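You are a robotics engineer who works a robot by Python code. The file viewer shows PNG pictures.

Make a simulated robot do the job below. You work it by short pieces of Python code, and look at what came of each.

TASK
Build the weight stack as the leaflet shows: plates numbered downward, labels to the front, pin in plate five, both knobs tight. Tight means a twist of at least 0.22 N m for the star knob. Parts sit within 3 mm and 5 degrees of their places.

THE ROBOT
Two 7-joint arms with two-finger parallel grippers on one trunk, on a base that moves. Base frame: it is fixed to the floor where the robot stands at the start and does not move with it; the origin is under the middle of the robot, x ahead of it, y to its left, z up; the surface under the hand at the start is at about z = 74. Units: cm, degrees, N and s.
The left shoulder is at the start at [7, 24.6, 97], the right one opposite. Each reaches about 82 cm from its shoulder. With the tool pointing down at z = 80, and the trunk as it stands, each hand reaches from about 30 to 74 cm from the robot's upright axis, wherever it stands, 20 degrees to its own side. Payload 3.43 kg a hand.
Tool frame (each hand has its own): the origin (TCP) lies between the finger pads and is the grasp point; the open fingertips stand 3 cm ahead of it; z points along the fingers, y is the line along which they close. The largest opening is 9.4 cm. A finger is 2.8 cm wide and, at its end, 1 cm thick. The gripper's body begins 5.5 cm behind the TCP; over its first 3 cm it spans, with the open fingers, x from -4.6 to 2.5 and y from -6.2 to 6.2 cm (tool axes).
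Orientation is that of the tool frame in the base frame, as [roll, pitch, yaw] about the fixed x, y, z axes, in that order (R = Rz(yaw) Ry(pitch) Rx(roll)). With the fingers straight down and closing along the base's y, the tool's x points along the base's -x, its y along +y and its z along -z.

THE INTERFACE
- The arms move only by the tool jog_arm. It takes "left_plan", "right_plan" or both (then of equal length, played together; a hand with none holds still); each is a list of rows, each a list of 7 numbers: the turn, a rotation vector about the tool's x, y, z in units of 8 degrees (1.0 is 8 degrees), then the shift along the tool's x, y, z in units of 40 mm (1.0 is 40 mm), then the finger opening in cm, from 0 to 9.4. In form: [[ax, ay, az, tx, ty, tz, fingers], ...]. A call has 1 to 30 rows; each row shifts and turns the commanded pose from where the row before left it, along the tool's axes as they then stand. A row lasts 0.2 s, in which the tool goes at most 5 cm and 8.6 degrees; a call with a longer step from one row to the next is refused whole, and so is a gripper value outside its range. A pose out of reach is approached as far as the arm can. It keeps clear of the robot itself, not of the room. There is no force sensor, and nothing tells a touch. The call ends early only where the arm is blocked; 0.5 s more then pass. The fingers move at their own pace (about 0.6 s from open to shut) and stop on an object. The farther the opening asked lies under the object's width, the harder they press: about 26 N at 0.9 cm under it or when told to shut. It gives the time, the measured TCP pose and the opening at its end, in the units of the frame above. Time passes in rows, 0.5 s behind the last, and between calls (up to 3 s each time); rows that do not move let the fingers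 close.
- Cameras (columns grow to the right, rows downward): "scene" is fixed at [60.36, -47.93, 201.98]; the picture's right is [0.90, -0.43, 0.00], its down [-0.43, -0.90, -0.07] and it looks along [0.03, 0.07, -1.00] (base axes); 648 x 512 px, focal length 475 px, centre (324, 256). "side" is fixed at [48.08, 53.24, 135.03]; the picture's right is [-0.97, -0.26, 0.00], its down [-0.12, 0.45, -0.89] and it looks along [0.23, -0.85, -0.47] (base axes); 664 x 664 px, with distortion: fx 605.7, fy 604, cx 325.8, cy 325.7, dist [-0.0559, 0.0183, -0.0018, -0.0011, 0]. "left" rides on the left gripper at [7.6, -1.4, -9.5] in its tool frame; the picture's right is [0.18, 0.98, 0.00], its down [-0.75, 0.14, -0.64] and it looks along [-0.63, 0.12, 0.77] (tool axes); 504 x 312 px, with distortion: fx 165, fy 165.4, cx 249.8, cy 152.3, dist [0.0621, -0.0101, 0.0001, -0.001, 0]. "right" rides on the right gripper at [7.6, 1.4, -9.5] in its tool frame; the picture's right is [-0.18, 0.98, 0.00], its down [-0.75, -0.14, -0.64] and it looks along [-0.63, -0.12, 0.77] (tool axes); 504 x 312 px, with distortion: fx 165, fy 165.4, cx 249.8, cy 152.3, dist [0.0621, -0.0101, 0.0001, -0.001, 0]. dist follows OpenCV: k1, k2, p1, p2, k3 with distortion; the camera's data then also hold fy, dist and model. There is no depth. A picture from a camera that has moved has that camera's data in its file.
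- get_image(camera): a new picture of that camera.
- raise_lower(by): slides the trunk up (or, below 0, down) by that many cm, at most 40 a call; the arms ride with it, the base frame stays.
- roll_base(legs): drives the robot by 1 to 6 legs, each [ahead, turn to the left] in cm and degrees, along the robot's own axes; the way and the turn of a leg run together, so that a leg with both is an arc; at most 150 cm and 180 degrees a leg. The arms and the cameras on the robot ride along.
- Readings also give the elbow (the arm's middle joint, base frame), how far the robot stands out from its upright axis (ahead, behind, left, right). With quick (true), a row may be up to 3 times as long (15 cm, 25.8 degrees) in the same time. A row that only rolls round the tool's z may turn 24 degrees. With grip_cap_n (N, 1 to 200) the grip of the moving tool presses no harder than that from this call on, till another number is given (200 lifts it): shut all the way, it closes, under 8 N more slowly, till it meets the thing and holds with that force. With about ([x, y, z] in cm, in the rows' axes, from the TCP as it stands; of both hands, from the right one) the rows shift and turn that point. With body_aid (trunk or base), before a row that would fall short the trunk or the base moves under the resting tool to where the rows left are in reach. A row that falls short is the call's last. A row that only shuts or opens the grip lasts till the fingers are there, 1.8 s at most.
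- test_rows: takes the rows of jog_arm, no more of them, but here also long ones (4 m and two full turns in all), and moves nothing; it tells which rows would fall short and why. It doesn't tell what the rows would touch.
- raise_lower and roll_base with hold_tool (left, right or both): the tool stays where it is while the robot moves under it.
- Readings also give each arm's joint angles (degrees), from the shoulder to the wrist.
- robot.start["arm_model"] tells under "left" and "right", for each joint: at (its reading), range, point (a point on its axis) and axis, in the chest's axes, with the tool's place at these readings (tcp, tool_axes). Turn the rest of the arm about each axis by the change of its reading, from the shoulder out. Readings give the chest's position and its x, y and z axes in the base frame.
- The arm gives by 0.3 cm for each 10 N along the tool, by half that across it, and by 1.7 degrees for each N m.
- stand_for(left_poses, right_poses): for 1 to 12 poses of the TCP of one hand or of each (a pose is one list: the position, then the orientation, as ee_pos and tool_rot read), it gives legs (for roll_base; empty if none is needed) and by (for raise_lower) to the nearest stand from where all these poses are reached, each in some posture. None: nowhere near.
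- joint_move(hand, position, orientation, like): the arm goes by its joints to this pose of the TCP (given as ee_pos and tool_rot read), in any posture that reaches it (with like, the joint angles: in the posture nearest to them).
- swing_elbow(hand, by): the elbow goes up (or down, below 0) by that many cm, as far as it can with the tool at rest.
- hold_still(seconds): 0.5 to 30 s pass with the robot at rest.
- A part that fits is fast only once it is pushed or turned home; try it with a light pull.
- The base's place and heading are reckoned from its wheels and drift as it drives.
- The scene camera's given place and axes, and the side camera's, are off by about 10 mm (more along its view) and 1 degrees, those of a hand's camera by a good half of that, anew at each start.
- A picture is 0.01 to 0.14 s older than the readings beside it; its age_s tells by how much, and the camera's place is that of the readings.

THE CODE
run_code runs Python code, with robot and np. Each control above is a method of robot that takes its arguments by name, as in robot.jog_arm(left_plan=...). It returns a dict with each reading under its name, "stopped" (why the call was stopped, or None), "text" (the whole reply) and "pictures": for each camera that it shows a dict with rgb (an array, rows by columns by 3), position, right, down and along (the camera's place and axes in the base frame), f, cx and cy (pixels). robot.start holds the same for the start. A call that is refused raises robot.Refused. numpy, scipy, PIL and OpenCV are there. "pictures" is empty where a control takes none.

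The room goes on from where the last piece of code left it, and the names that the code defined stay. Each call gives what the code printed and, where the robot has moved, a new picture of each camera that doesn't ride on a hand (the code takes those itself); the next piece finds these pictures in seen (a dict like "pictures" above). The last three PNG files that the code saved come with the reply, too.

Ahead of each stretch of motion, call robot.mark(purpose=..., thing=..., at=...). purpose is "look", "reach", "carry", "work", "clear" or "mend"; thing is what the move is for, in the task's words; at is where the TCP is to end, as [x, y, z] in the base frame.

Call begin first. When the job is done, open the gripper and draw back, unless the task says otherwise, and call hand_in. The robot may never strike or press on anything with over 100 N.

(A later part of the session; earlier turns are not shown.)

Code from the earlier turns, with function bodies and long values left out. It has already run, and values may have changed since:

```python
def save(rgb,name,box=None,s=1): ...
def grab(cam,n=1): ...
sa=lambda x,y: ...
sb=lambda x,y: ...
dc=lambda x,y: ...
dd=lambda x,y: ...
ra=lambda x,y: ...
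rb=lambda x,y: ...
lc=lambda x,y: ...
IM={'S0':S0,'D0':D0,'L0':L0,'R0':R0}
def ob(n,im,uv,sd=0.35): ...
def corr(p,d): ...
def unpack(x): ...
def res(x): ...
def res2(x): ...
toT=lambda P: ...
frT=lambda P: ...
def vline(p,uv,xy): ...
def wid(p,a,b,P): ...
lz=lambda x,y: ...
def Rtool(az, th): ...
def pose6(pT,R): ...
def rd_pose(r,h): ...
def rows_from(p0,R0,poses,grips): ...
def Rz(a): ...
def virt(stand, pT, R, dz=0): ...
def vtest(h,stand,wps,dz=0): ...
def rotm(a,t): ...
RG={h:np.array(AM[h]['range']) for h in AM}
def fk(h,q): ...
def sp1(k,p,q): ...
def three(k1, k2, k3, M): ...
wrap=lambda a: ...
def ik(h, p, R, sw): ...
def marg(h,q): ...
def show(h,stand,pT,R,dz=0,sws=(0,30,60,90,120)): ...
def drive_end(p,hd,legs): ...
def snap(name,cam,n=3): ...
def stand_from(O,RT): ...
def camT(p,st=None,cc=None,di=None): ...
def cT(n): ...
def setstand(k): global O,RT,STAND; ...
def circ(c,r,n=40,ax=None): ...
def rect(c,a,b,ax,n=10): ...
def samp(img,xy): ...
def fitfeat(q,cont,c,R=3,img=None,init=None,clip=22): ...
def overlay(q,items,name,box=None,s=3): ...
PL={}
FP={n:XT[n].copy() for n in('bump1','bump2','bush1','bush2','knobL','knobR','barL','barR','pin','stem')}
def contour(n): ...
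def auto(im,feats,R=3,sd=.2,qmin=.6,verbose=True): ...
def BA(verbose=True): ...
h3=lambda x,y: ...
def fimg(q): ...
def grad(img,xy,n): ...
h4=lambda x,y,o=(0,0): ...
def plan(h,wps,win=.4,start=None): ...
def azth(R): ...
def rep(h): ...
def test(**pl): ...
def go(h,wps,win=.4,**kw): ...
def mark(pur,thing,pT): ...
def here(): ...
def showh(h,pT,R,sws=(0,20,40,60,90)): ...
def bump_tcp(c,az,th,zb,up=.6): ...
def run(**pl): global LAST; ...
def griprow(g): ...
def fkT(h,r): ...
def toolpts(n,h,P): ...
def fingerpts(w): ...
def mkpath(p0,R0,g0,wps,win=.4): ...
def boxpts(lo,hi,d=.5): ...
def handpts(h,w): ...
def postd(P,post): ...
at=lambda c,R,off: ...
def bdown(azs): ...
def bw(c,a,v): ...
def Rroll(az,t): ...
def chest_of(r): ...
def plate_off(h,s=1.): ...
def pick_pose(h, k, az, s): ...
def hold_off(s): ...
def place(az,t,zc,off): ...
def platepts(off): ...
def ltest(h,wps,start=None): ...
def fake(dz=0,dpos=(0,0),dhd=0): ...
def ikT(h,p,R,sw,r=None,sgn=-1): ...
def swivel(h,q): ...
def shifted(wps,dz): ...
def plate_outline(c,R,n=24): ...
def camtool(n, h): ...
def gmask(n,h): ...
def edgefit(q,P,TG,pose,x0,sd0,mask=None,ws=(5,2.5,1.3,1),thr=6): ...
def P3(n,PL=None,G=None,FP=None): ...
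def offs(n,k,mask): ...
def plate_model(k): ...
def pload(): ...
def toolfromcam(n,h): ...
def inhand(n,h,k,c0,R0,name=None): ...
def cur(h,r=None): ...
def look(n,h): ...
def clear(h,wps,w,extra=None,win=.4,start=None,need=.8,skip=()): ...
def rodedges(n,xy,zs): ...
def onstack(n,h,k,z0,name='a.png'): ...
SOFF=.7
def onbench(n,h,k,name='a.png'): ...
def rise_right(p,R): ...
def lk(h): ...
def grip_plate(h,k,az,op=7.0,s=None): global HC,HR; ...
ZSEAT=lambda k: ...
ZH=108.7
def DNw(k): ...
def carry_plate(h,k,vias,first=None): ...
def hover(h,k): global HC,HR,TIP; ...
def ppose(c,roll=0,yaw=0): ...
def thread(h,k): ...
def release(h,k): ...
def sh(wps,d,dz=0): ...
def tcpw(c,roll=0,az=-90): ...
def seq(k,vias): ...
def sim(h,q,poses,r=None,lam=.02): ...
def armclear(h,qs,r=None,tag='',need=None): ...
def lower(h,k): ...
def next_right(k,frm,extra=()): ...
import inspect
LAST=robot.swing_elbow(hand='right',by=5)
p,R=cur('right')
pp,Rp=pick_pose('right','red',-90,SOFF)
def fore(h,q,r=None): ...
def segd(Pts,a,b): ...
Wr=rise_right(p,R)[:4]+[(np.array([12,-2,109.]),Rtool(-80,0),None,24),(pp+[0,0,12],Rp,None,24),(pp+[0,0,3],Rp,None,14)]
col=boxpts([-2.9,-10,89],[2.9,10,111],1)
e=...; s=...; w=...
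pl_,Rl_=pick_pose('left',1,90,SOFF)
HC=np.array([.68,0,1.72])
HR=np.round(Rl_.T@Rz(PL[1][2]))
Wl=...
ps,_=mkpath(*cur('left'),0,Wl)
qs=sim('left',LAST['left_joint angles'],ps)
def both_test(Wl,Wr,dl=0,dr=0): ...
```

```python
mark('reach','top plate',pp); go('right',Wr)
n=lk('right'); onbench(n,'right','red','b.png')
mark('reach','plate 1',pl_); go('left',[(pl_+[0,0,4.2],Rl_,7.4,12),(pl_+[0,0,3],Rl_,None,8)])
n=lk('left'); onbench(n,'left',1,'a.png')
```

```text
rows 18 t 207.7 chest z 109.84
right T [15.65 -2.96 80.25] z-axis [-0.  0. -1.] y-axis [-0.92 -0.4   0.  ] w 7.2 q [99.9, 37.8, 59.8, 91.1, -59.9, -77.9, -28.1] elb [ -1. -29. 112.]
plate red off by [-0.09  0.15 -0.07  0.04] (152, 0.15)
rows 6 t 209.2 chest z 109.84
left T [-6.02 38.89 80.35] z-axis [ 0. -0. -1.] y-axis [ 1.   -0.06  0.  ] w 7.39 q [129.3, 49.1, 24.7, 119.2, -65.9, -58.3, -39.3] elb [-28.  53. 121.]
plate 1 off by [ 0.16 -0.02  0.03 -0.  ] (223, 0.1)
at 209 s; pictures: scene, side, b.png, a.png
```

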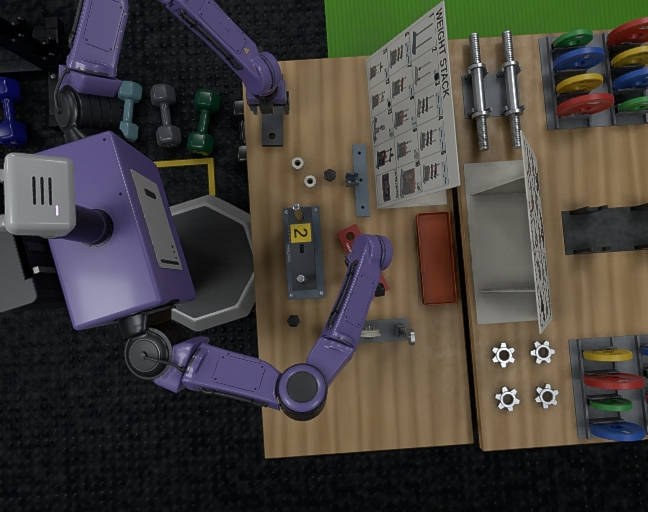

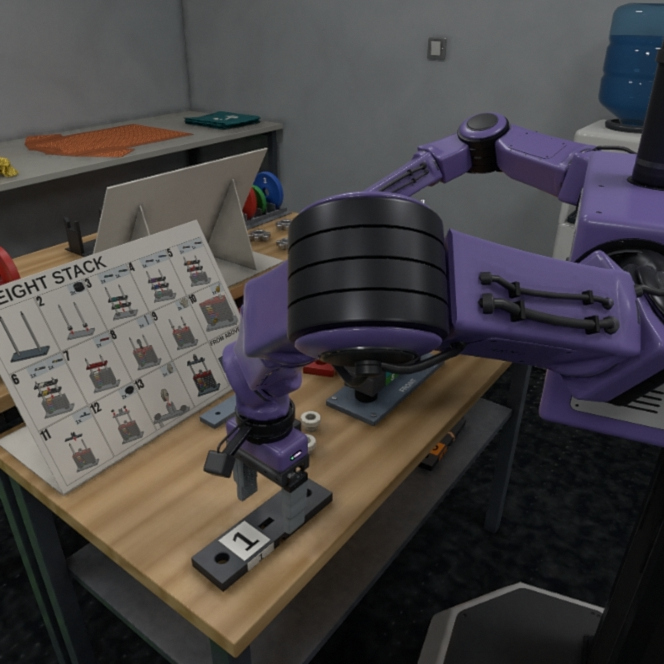

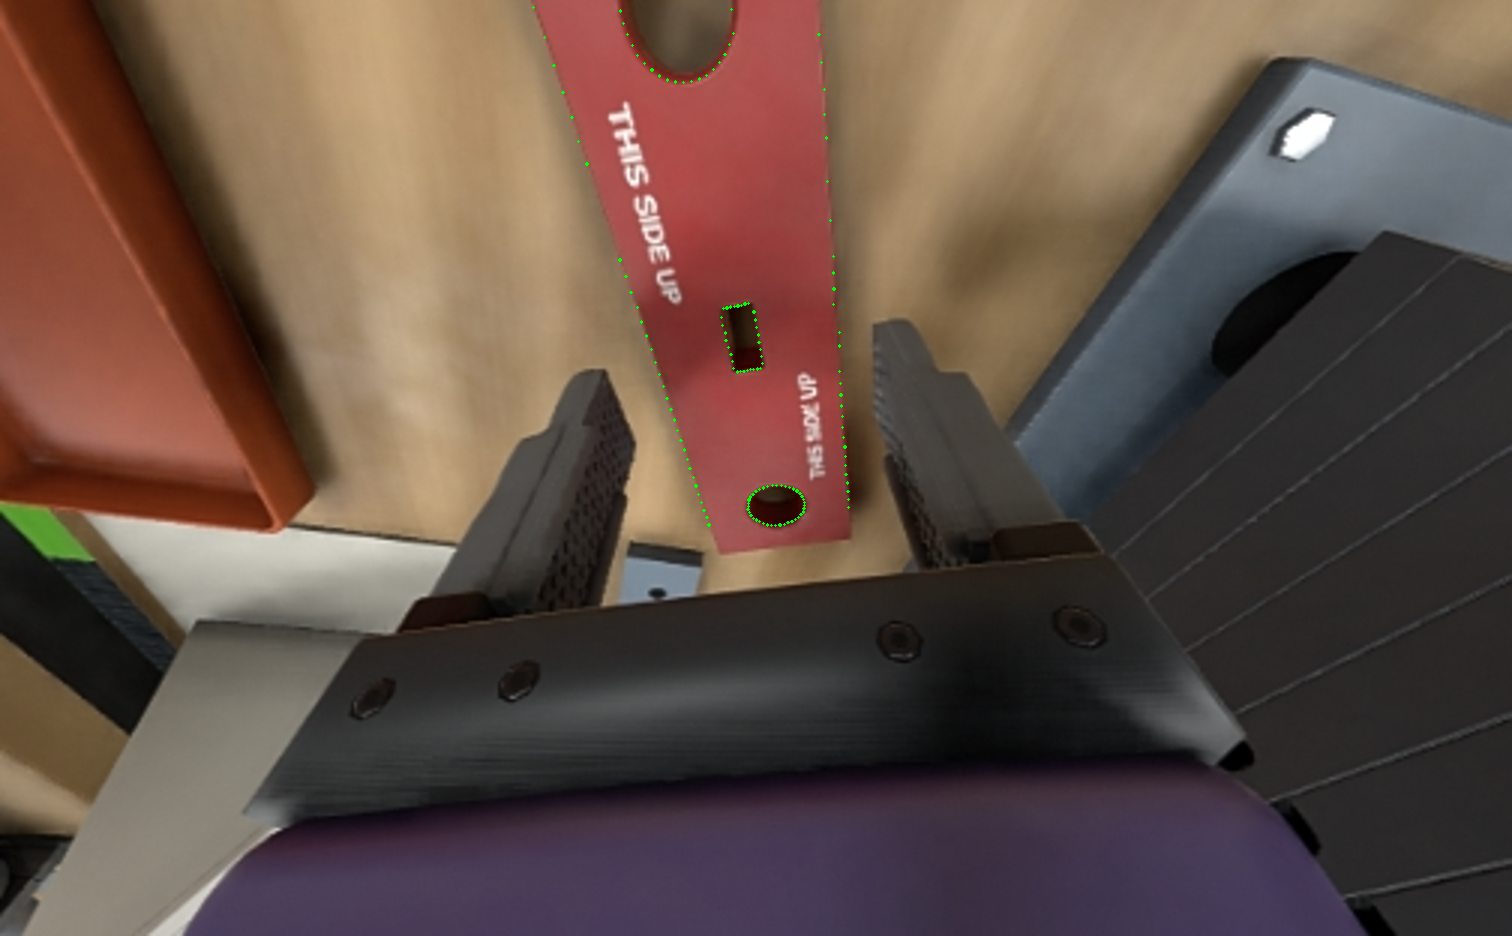

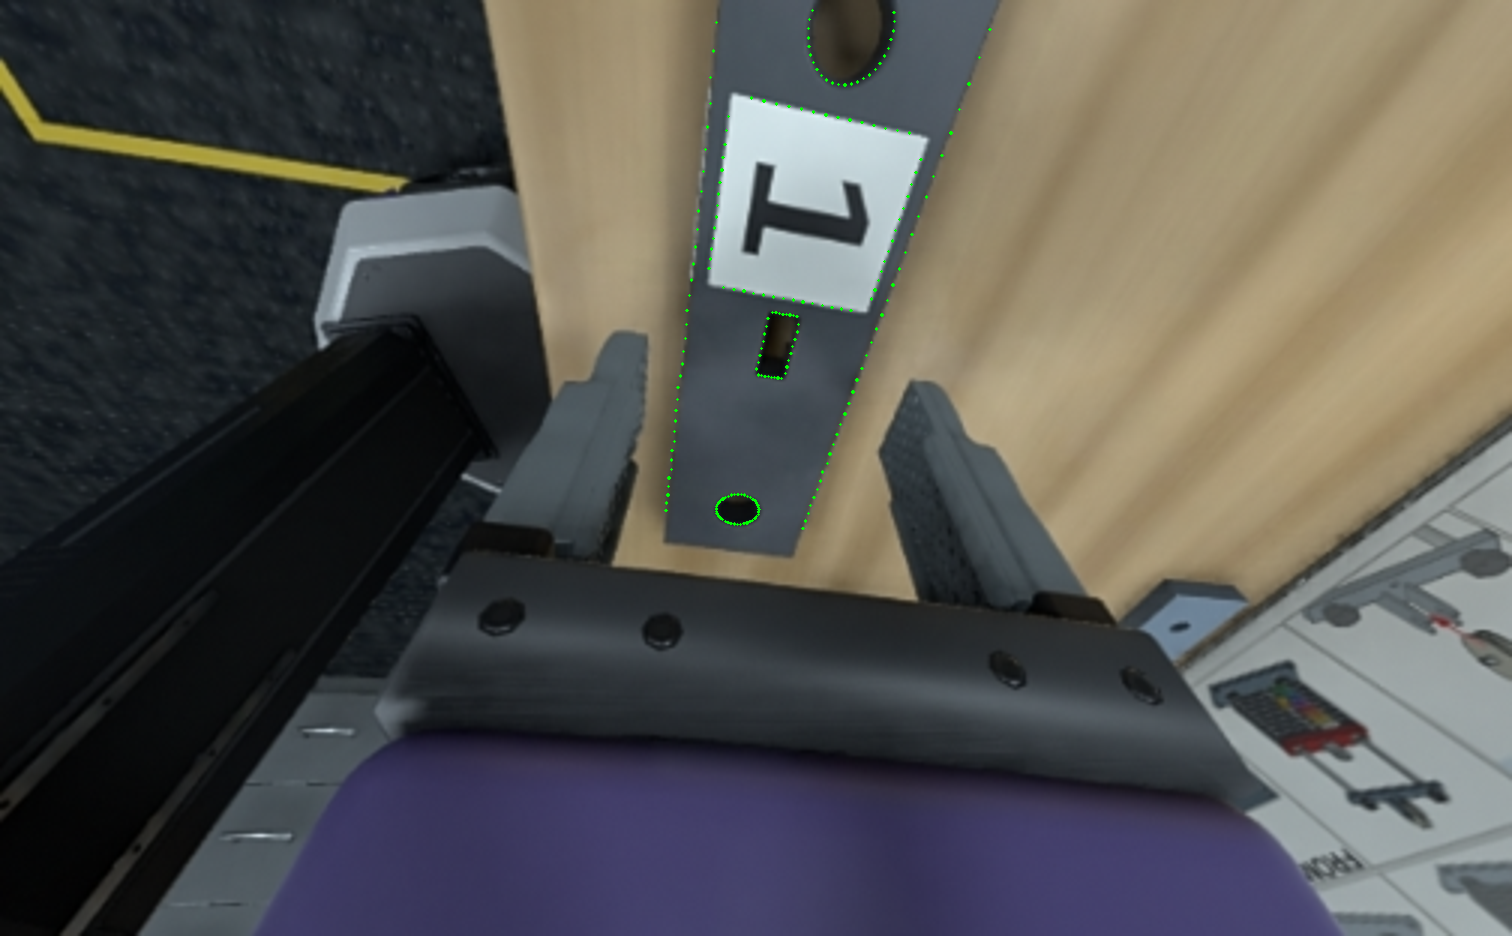

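```python
grip_plate('left',1,90,7.4)
OFF=np.array([0,0,-.2]); carry_plate('left',1,[[-3,33,92],[1,21,108.8],[0,8,109.3]])
```

```text
plate 1 off by [ 0.16 -0.02  0.03 -0.01] (223, 0.1)
rows 6 t 210.8 chest z 110.24
left T [-5.96 39.17 77.34] z-axis [-0.  0. -1.] y-axis [ 1.   -0.06 -0.  ] w 7.39 q [122.5, 47.7, 26.1, 115.9, -69.6, -55.0, -39.3] elb [-27.  53. 119.]
err [-0.02  0.13  0.01]
rows 1 t 211.7 chest z 110.24
left T [-5.96 39.17 77.35] z-axis [-0.  0. -1.] y-axis [ 1.   -0.06 -0.  ] w 5.79 q [122.6, 47.7, 26.0, 116.0, -69.6, -55.0, -39.2] elb [-27.  52. 119.]
in hand: change [-0.06  0.07  0.    0.11 -0.    0.02] fit (152, 0.1) top centre in tool [0.64 0.08 1.66]
yaw in hand [ 0.11 -0.    0.02]
clearance {'fingers-table': (0.41, 0), 'load-table': (0.15, 0), 'load-rodL': (1.06, 12), 'fingers-rodL': (2.82, 15), 'load-rodR': (1.2, 19)}
left every row is in reach
rows 20 t 216.8 chest z 110.41
left T [  0.09  -0.77 111.18] z-axis [ 0. -0. -1.] y-axis [ 1.   -0.01  0.  ] w 5.79 q [147.3, -10.9, 62.6, 75.1, 4.9, -96.4, -10.5] elb [-22.  24. 133.]
in hand: change [-0.01  0.01  0.   -0.11  0.   -0.15] fit (148, 0.15) top centre in tool [0.64 0.08 1.66]
holes [array([  0.13,   7.3 , 108.74]), array([ -0.01,  -7.7 , 108.78])] tip off [ 0.07 -0.06  0.  ] dr -0.4 q 0.75
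at 217 s; pictures: scene, side, b.png, a.png
```

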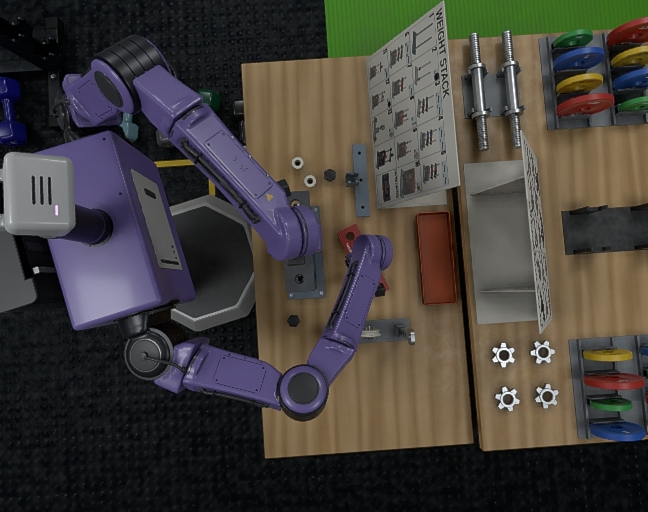

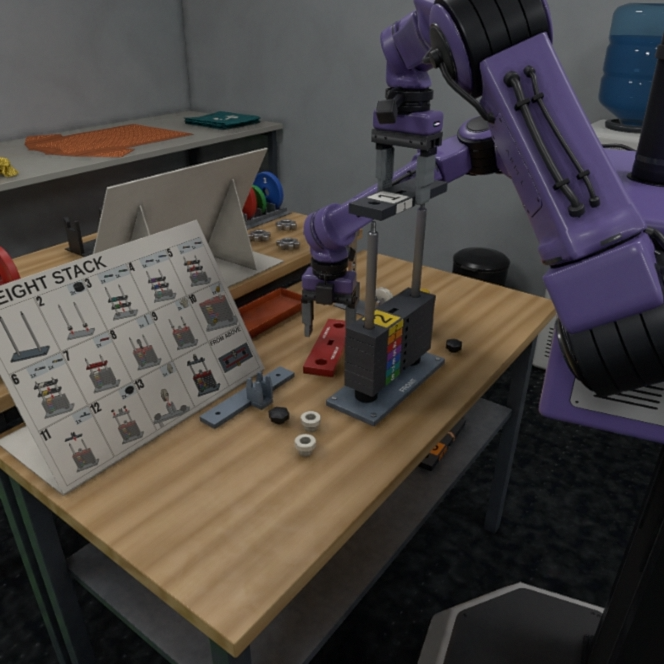

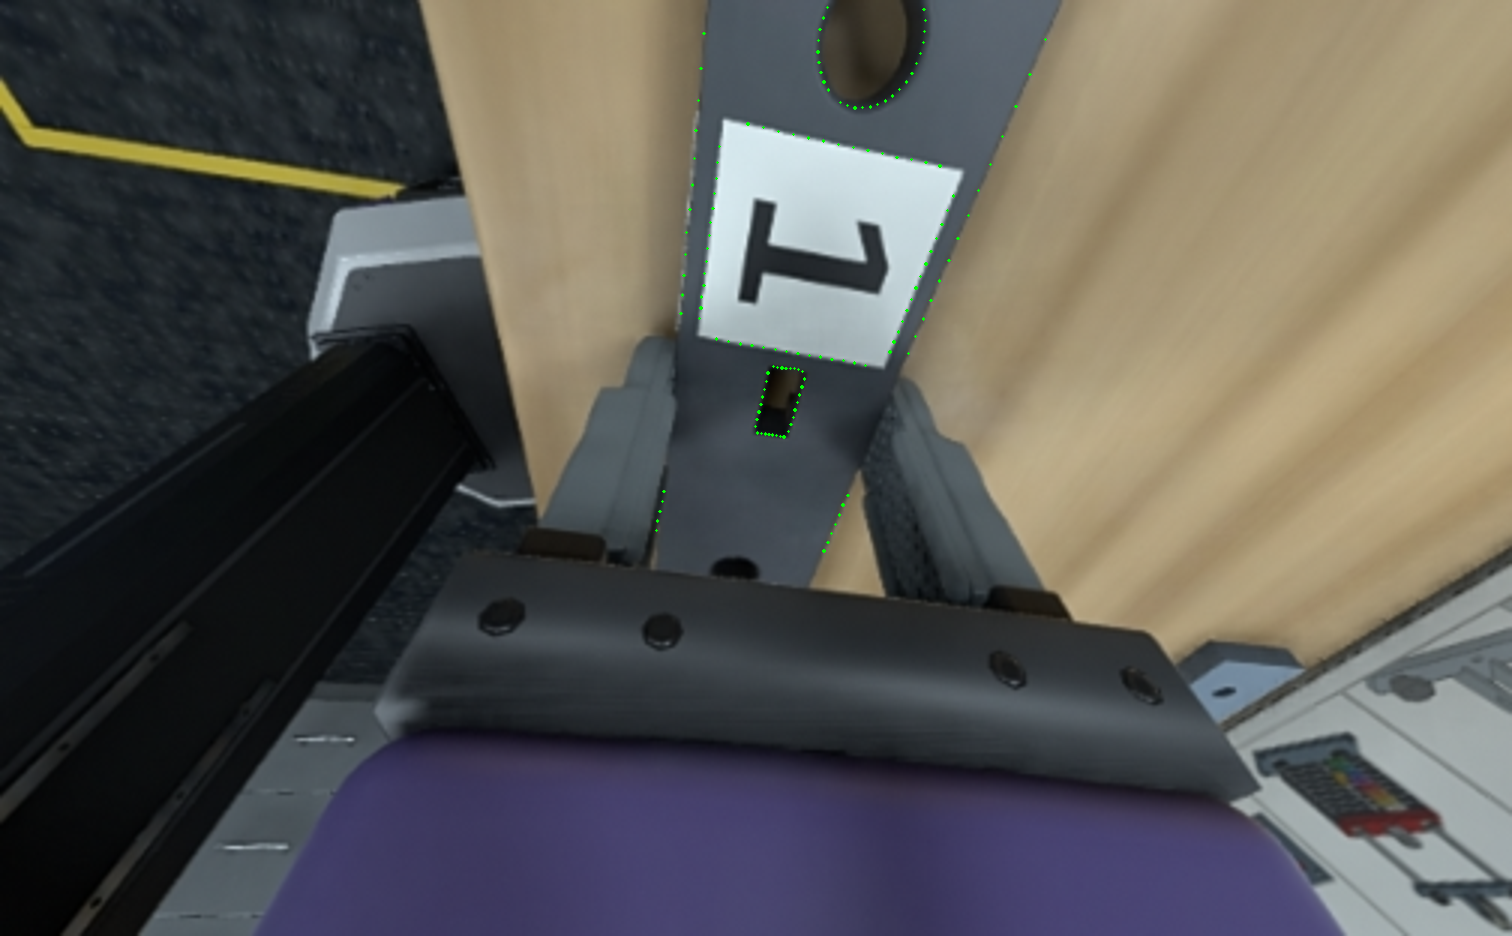

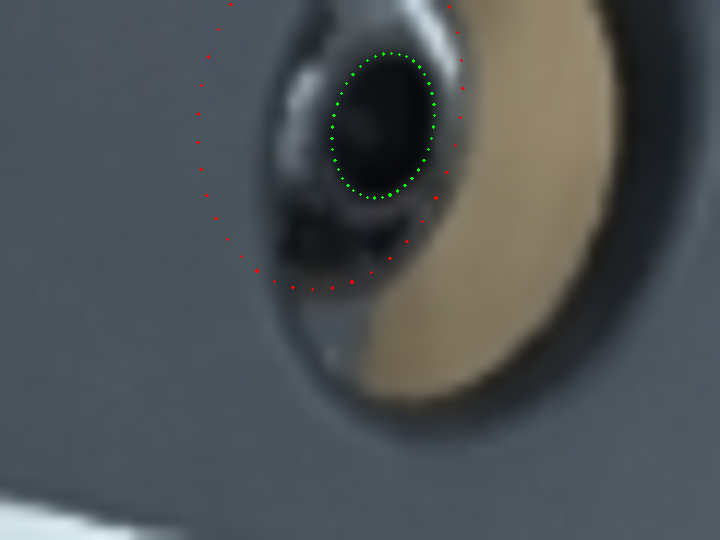

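```python
OFF=np.array([0.05,-0.06,-.2]); thread('left',1); lower('left',1); release('left',1)
```

```text
rows 8 t 218.6 chest z 110.4
left T [  0.01  -0.58 107.02] z-axis [ 0.    0.01 -1.  ] y-axis [ 1. -0. -0.] w 5.79 q [145.9, -11.3, 60.7, 80.2, 0.5, -88.6, -12.2] elb [-22.  24. 133.]
err [ 0.03  0.12 -0.04]
clearance {'body-rodR': (1.37, 7), 'camera-rodL': (1.16, 11)}
 arm {'wrist-rodR': (2.98, 11)} joint margin [ 24.   7.  86.  52. 141.  77. 158.] end q [136. -16.  55.  92. -23. -61. -11.] elb [-18.  23. 129.]
rows 12 t 221.3 chest z 110.37
left T [-0.24 -0.69 92.54] z-axis [ 0.09  0.01 -1.  ] y-axis [ 1.   -0.    0.09] w 5.79 q [134.0, -14.5, 56.9, 91.7, -26.4, -63.5, -7.7] elb [-17.  24. 128.]
err [-0.    0.02  0.2 ]
rows 1 t 222.1 chest z 110.2
left T [-0.44 -0.84 92.38] z-axis [ 0.09  0.   -1.  ] y-axis [1.   0.   0.09] w 7.18 q [133.9, -14.2, 56.9, 92.1, -26.7, -62.7, -7.9] elb [-17.  24. 128.]
plate 1 top centre [ 0.19 -0.04 90.56] turn [-0.    0.01 -0.01] (152, 0.19)
at 222 s; pictures: scene, side, b.png
```

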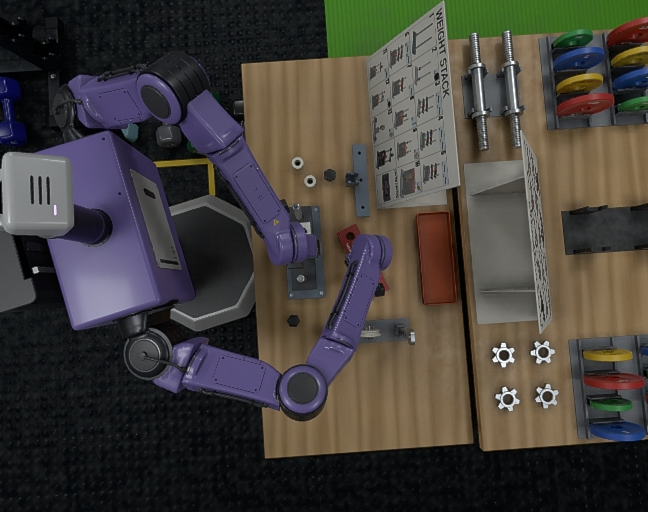

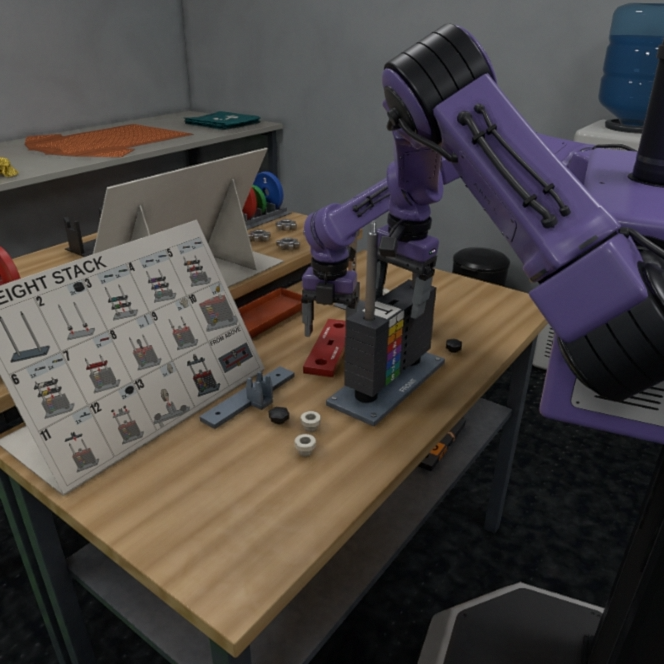

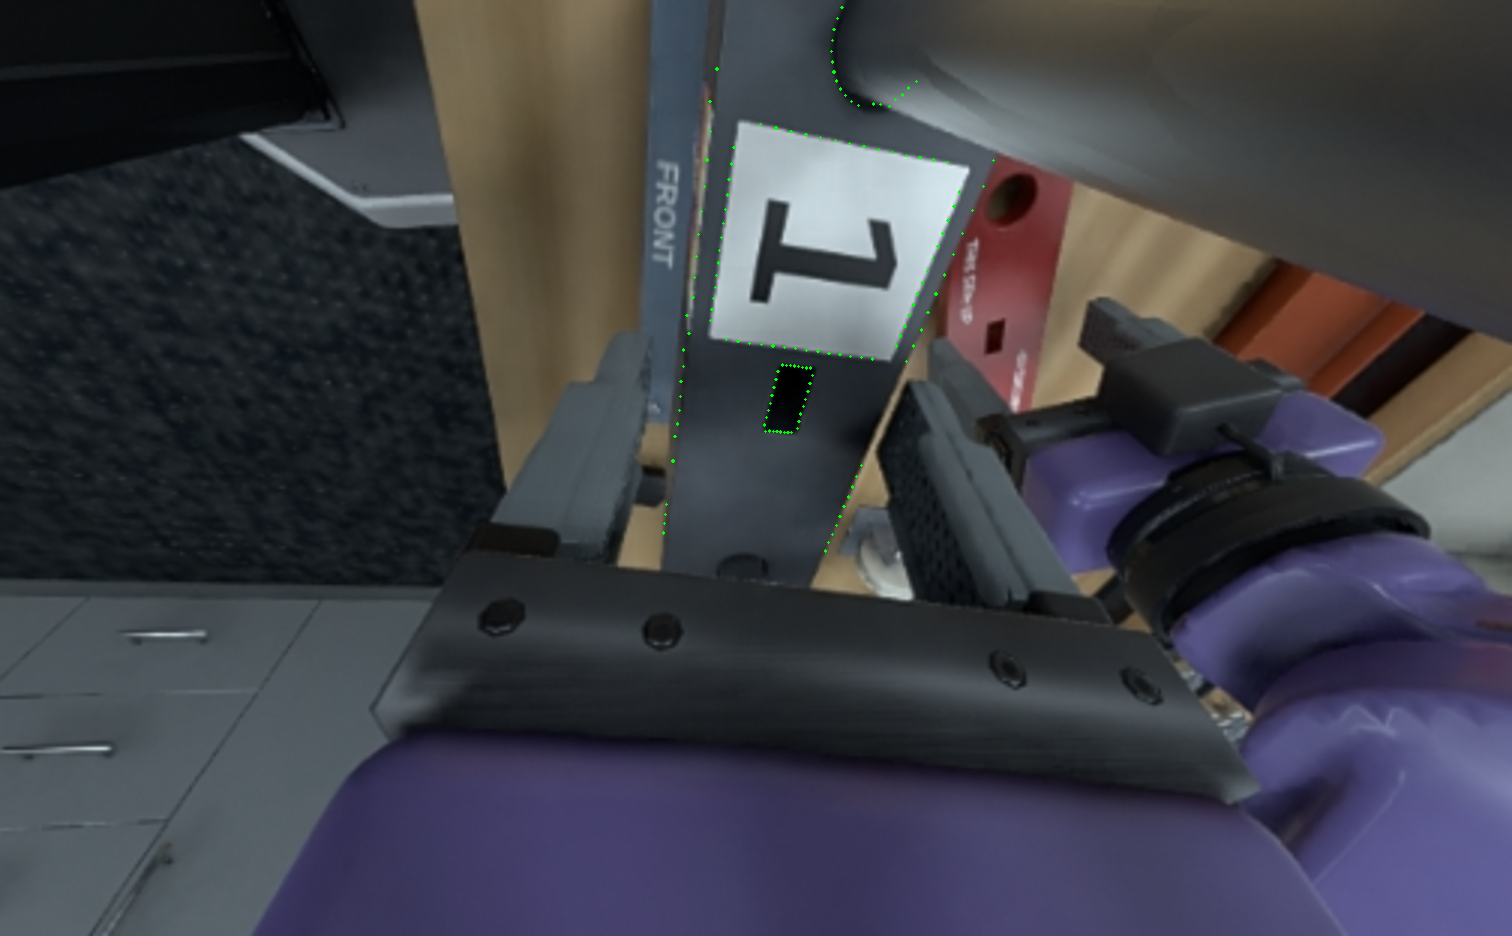

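```python
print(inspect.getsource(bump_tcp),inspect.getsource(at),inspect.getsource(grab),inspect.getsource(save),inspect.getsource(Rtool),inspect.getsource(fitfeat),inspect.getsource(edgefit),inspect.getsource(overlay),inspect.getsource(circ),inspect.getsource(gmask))
print(list(IM.keys())); print({k:np.round(v,2) for k,v in FP.items()})
sd=grab('side',6); save(sd['rgb'],'a.png',(20,270,270,490),6); save(sd['rgb'],'b.png',(190,360,340,470),10)
```

```text
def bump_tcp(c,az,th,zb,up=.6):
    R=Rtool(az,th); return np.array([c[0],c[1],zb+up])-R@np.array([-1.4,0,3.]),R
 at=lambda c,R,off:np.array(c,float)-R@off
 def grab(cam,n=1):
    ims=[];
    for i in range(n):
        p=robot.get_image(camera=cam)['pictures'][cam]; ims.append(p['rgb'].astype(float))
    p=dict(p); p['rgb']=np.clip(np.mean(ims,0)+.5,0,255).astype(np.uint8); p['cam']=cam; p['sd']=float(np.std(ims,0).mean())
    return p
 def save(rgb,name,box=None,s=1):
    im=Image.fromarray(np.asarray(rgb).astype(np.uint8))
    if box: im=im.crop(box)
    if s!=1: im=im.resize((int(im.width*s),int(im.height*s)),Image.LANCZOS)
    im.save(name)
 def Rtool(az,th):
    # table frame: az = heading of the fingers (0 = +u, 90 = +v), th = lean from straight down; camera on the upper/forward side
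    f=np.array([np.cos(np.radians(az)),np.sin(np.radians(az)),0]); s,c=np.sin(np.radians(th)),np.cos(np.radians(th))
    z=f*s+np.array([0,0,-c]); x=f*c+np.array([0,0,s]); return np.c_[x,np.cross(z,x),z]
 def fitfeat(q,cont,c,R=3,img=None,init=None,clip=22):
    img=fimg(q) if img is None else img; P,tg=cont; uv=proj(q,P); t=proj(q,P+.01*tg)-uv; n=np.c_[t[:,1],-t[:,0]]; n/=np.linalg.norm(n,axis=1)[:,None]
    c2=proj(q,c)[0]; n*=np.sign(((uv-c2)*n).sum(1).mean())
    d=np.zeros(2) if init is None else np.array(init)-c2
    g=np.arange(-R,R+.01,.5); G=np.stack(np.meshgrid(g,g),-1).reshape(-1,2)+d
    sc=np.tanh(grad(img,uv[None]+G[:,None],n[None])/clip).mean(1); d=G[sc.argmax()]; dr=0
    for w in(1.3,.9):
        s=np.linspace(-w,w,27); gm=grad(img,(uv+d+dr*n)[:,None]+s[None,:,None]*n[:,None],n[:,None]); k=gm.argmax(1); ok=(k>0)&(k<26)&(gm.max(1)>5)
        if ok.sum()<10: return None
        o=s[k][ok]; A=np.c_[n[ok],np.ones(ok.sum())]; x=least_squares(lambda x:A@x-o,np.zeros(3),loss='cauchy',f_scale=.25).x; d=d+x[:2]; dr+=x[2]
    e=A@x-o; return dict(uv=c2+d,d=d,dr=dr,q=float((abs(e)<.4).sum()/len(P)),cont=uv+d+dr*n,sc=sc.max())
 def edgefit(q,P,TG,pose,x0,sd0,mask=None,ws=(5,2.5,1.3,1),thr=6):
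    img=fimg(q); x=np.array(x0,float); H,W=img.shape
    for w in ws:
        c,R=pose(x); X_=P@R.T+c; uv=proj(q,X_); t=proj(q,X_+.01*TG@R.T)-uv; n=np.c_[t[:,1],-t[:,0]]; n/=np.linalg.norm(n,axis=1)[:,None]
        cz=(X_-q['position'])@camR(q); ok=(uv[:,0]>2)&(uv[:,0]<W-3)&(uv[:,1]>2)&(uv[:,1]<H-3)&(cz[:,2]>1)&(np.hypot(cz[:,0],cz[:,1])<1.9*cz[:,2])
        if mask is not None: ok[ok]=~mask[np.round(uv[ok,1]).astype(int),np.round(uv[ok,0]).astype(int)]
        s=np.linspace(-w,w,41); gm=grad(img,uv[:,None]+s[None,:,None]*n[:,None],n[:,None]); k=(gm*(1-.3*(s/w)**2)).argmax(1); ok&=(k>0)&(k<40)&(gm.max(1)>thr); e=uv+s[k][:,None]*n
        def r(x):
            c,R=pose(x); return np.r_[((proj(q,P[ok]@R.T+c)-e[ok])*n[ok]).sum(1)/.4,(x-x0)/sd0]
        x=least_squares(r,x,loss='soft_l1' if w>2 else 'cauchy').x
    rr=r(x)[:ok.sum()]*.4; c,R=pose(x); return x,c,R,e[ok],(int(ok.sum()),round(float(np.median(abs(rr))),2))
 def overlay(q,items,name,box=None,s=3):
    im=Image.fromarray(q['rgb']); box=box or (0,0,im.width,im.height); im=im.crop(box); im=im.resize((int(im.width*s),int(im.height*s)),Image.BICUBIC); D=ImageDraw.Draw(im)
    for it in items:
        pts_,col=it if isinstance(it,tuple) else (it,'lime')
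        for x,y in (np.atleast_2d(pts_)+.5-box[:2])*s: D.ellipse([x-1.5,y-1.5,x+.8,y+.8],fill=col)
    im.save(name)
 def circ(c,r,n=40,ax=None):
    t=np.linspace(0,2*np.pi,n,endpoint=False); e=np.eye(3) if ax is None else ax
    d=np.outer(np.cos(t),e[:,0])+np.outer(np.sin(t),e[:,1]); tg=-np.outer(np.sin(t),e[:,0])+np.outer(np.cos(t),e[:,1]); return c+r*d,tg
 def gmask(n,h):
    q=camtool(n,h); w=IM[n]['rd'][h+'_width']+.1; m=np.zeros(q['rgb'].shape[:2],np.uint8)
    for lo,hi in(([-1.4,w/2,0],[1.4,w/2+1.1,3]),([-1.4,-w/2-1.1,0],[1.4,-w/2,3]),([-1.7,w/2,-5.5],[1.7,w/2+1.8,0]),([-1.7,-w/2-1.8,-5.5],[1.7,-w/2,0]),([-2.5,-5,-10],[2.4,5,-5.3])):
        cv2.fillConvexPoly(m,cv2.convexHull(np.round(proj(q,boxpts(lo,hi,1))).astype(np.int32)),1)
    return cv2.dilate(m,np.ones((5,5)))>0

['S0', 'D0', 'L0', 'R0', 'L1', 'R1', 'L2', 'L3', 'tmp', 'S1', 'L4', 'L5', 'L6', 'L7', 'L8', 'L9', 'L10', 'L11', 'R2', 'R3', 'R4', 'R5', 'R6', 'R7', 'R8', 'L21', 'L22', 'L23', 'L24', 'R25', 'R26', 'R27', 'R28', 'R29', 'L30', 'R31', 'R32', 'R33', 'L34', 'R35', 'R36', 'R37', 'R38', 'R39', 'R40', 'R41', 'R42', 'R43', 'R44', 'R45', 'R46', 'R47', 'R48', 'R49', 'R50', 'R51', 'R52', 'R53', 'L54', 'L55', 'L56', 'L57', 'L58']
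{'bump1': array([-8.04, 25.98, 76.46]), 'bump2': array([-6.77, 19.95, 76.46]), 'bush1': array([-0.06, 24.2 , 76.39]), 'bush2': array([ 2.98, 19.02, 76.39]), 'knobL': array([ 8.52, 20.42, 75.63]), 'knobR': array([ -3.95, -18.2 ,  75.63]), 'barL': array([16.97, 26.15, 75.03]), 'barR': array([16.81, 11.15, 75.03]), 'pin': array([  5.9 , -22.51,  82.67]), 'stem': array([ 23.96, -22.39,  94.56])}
at 222 s; pictures: a.png, b.png
```

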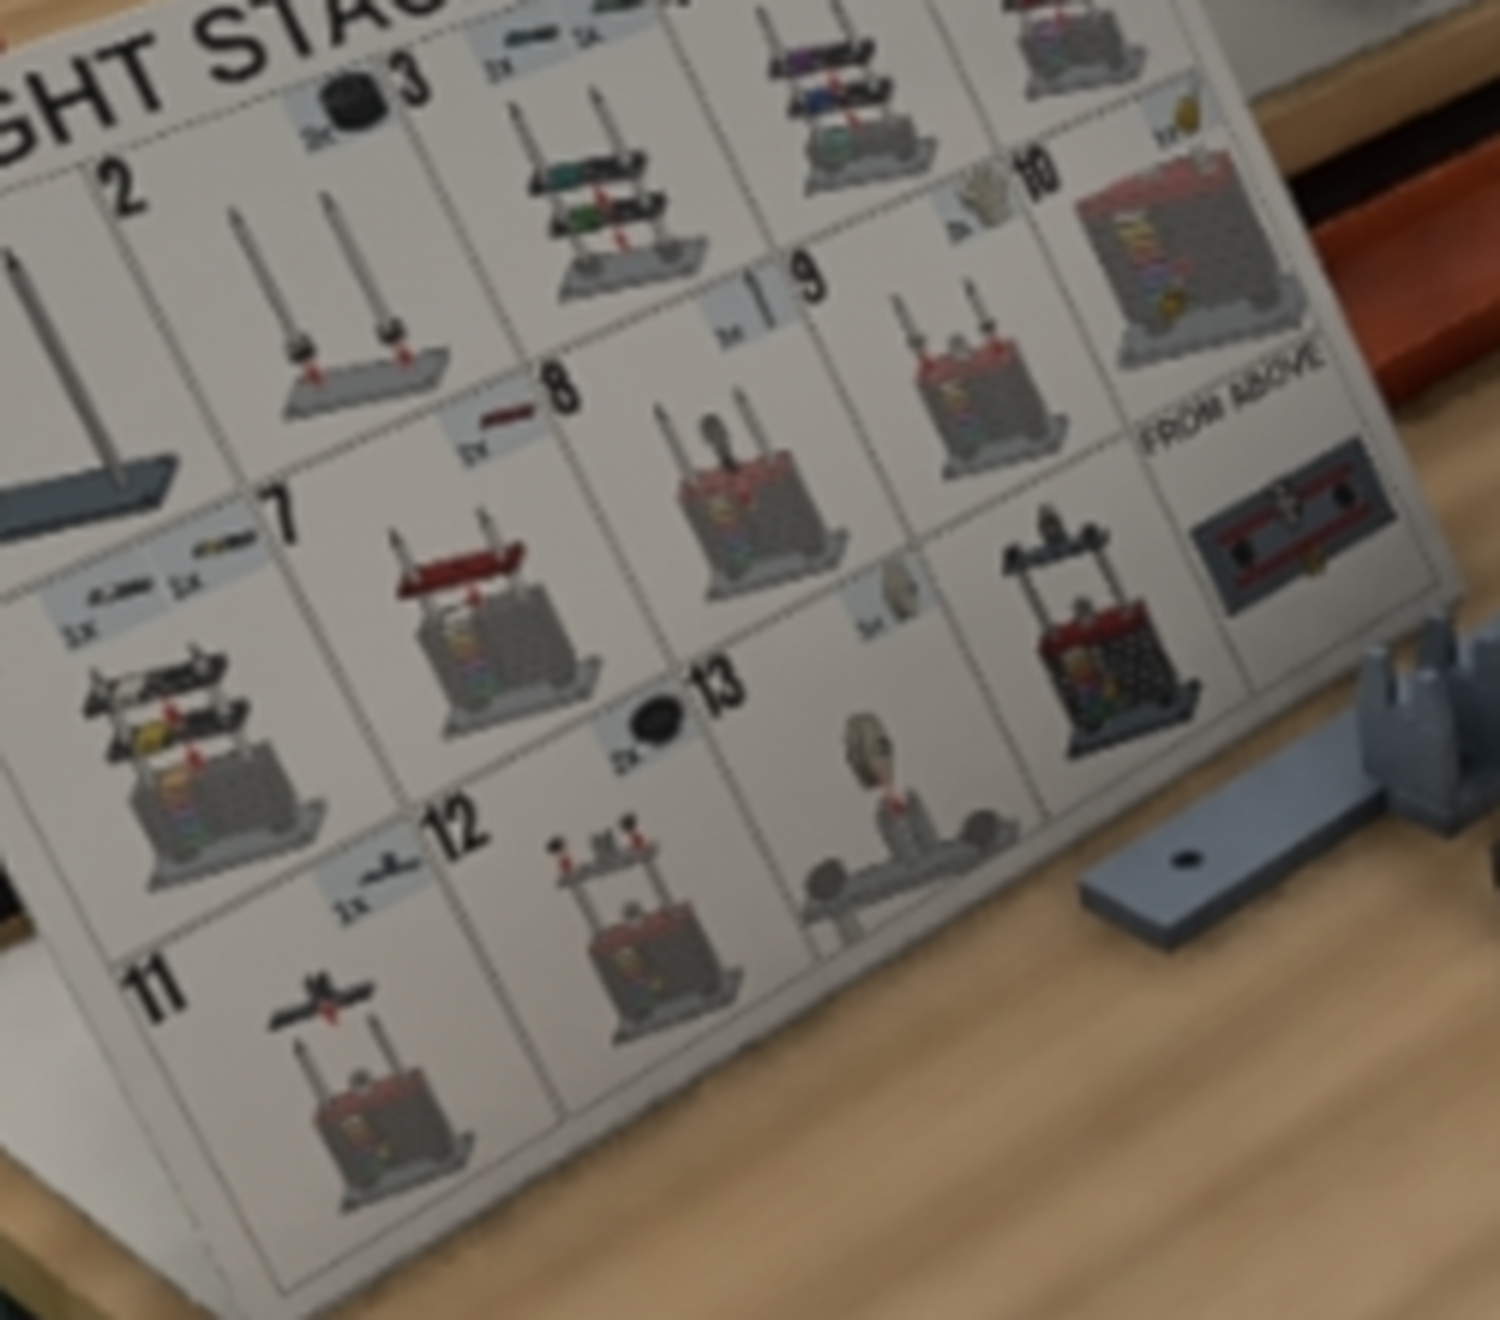

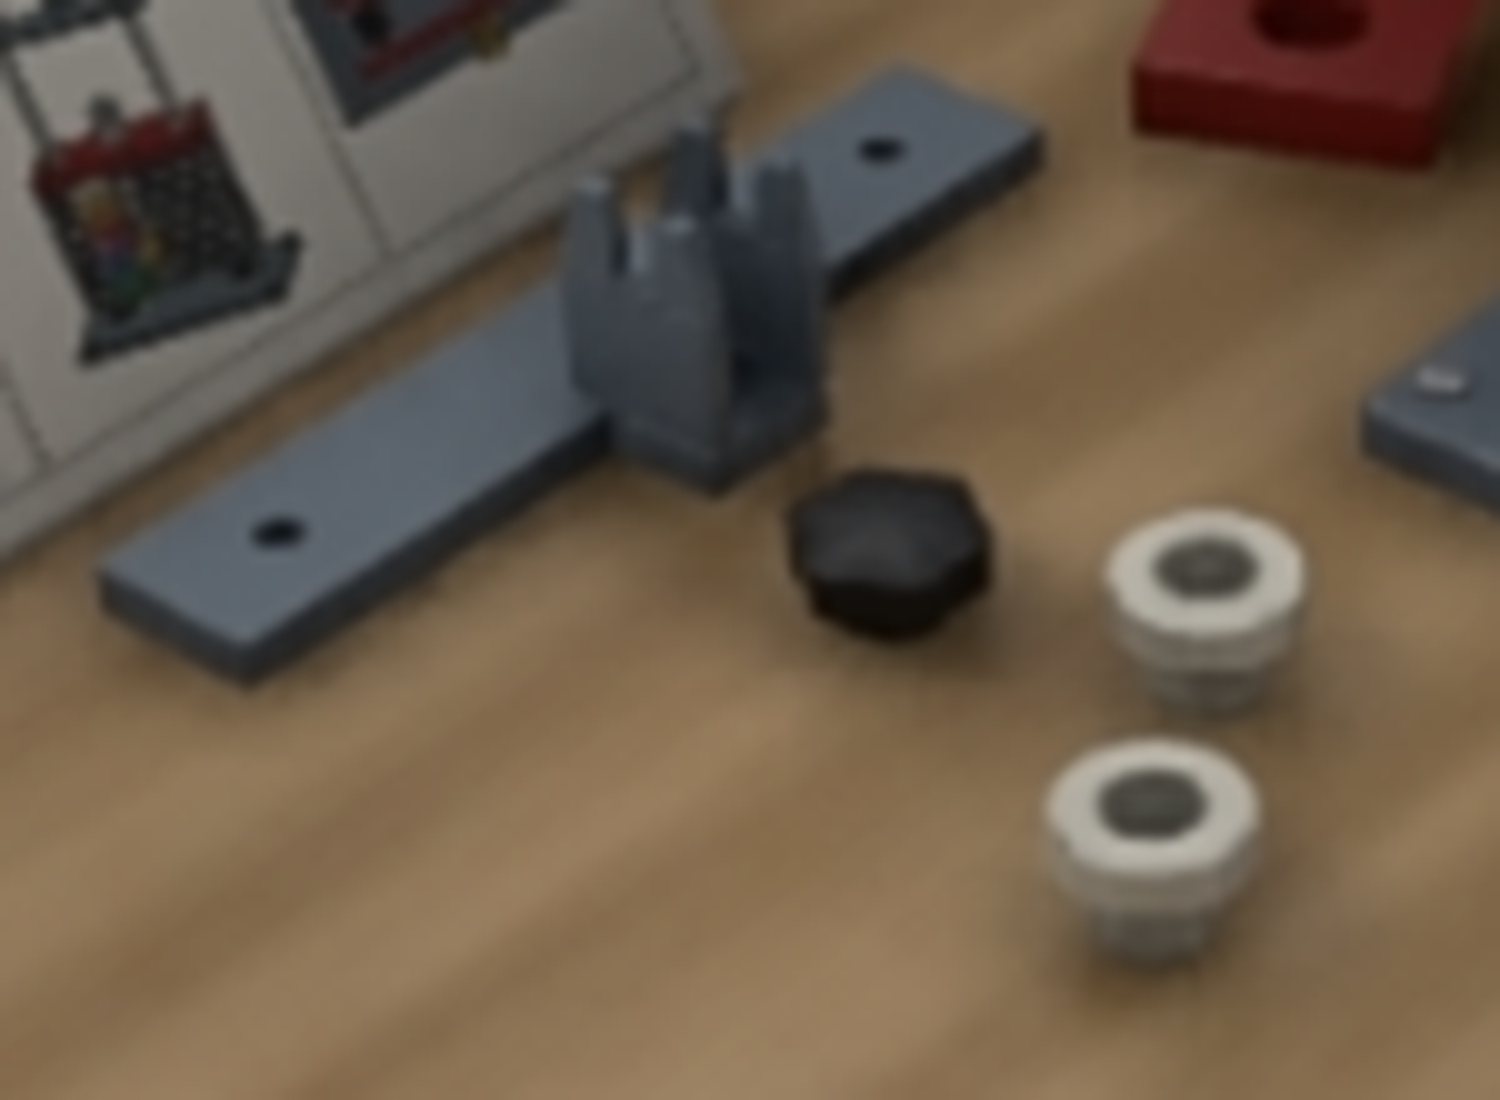

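```python
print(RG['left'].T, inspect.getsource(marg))
p,R=cur('left'); ZBU=76.39
def bush_pose(c,zt,az,th=55,dn=1.2):   # zt: bushing's top; the fingers' lowest corner dn below it, on the bushing's axis
    return bump_tcp(c,az,th,zt,-dn)
for az in (20,0,-30,-55):
    pb,Rb=bush_pose(FP['bush1'],ZBU,az)
    W=[(p+[0,0,3.6],R,None,12),(np.array([-9.5,-.5,96.5]),R,None,20),(np.array([-9.5,12,96]),Rtool(60,0),5.2,22),(np.array([-5,21,89]),Rtool((60+az*2)/3,22),None,22),(pb+[0,0,3.5],Rb,None,18)]
    print('--- az',az,pb)
    try: clear('left',W,7.2,need=.3)
    except Exception as e: print(e)
    ps,_=mkpath(p,R,0,W); qs=sim('left',LAST['left_joint angles'],ps); armclear('left',qs); print(len(ps),swivel('left',qs[-1])); ltest('left',W)
    for rod,az2 in ((-7.5,-40),(7.5,-30),(7.5,-55)):
        W2=[(pb,Rb,None,10),(pb+[0,0,4],Rb,None,10),(*bush_pose([-3,16],108,(az+az2)/2),None,22),(*bush_pose([-1,rod+3],110.5,az2),None,22),(*bush_pose([0,rod],110,az2),None,10),(*bush_pose([0,rod],93.6,az2),None,10)]
        ps2,_=mkpath(*ps[-1],0,W2); armclear('left',sim('left',qs[-1],ps2),tag=str((rod,az2))); ltest('left',W+W2)
```

```text
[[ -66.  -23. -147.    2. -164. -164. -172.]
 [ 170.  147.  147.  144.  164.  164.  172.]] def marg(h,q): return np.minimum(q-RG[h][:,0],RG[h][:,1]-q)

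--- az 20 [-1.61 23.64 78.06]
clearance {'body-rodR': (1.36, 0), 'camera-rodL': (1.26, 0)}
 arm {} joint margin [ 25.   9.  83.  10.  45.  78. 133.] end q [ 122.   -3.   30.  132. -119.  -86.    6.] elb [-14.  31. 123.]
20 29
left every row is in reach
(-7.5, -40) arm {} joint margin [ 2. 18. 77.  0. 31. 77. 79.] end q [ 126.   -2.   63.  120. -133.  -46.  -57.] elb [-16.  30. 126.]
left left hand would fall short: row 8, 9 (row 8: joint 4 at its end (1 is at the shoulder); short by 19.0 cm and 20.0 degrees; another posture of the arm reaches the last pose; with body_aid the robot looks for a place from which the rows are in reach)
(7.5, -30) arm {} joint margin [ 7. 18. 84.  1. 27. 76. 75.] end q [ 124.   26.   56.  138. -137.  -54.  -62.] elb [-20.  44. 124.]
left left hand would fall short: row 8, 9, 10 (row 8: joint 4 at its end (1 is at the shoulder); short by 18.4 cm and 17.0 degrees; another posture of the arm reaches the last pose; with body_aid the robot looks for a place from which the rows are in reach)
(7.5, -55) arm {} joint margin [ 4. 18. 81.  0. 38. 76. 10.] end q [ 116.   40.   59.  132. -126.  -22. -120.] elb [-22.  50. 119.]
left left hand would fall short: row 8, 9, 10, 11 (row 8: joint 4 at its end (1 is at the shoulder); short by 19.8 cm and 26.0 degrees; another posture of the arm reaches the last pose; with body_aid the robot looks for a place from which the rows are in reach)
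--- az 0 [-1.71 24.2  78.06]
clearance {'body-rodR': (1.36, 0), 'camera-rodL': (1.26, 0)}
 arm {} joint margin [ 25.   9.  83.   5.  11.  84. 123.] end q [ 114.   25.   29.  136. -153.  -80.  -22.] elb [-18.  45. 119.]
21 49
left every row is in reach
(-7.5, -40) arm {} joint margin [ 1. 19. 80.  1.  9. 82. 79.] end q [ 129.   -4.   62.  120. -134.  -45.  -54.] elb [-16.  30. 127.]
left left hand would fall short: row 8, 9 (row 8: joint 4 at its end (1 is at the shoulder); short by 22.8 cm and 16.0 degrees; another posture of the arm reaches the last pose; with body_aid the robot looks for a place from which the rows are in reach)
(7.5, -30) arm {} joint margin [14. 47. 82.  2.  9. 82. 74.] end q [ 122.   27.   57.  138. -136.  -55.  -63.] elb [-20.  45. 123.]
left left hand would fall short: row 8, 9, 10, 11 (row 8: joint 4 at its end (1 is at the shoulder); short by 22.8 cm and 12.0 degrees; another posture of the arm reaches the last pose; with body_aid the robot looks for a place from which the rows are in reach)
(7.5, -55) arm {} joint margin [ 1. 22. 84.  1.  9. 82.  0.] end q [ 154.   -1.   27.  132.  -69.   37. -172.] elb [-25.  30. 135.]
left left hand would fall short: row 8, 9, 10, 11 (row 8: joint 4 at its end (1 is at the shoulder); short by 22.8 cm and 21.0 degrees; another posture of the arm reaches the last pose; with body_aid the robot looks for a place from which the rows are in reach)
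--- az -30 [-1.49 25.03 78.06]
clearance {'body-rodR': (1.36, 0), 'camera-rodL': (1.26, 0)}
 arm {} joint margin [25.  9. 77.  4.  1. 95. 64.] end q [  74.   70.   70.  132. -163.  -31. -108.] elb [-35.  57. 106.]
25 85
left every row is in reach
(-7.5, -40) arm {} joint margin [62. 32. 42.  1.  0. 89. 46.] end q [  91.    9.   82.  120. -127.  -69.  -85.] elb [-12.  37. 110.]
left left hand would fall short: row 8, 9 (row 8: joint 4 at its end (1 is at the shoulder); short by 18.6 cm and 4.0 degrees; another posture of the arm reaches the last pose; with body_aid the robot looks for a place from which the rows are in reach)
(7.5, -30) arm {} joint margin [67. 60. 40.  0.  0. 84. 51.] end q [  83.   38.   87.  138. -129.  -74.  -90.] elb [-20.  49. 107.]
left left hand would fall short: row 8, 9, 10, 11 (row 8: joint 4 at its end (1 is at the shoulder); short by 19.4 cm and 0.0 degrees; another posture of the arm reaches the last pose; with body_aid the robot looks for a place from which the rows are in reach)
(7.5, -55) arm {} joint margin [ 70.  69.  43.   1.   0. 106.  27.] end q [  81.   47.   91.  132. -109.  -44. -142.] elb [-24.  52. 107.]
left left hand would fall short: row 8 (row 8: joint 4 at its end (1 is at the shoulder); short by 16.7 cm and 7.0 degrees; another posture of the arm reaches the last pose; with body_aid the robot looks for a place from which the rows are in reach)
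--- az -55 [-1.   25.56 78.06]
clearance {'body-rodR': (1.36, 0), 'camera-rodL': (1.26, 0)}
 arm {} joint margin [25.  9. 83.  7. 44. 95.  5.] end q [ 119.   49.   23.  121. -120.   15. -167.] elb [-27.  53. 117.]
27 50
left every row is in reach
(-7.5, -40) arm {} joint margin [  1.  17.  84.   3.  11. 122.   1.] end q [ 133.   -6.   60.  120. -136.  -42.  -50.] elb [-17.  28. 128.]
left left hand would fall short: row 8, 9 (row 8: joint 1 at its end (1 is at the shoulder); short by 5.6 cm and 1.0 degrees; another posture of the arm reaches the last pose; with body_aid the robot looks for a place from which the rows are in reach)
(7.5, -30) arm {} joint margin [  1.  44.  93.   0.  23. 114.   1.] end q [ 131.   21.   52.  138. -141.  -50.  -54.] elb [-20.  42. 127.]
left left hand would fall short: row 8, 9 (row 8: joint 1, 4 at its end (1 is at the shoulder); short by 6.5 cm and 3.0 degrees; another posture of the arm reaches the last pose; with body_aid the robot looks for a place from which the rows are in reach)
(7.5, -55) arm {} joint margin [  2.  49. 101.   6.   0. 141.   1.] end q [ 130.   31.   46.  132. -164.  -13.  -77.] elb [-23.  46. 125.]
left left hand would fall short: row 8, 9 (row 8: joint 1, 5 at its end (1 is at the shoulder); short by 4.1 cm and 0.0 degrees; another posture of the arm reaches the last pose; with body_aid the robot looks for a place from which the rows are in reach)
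at 222 s; pictures: scene, side
```

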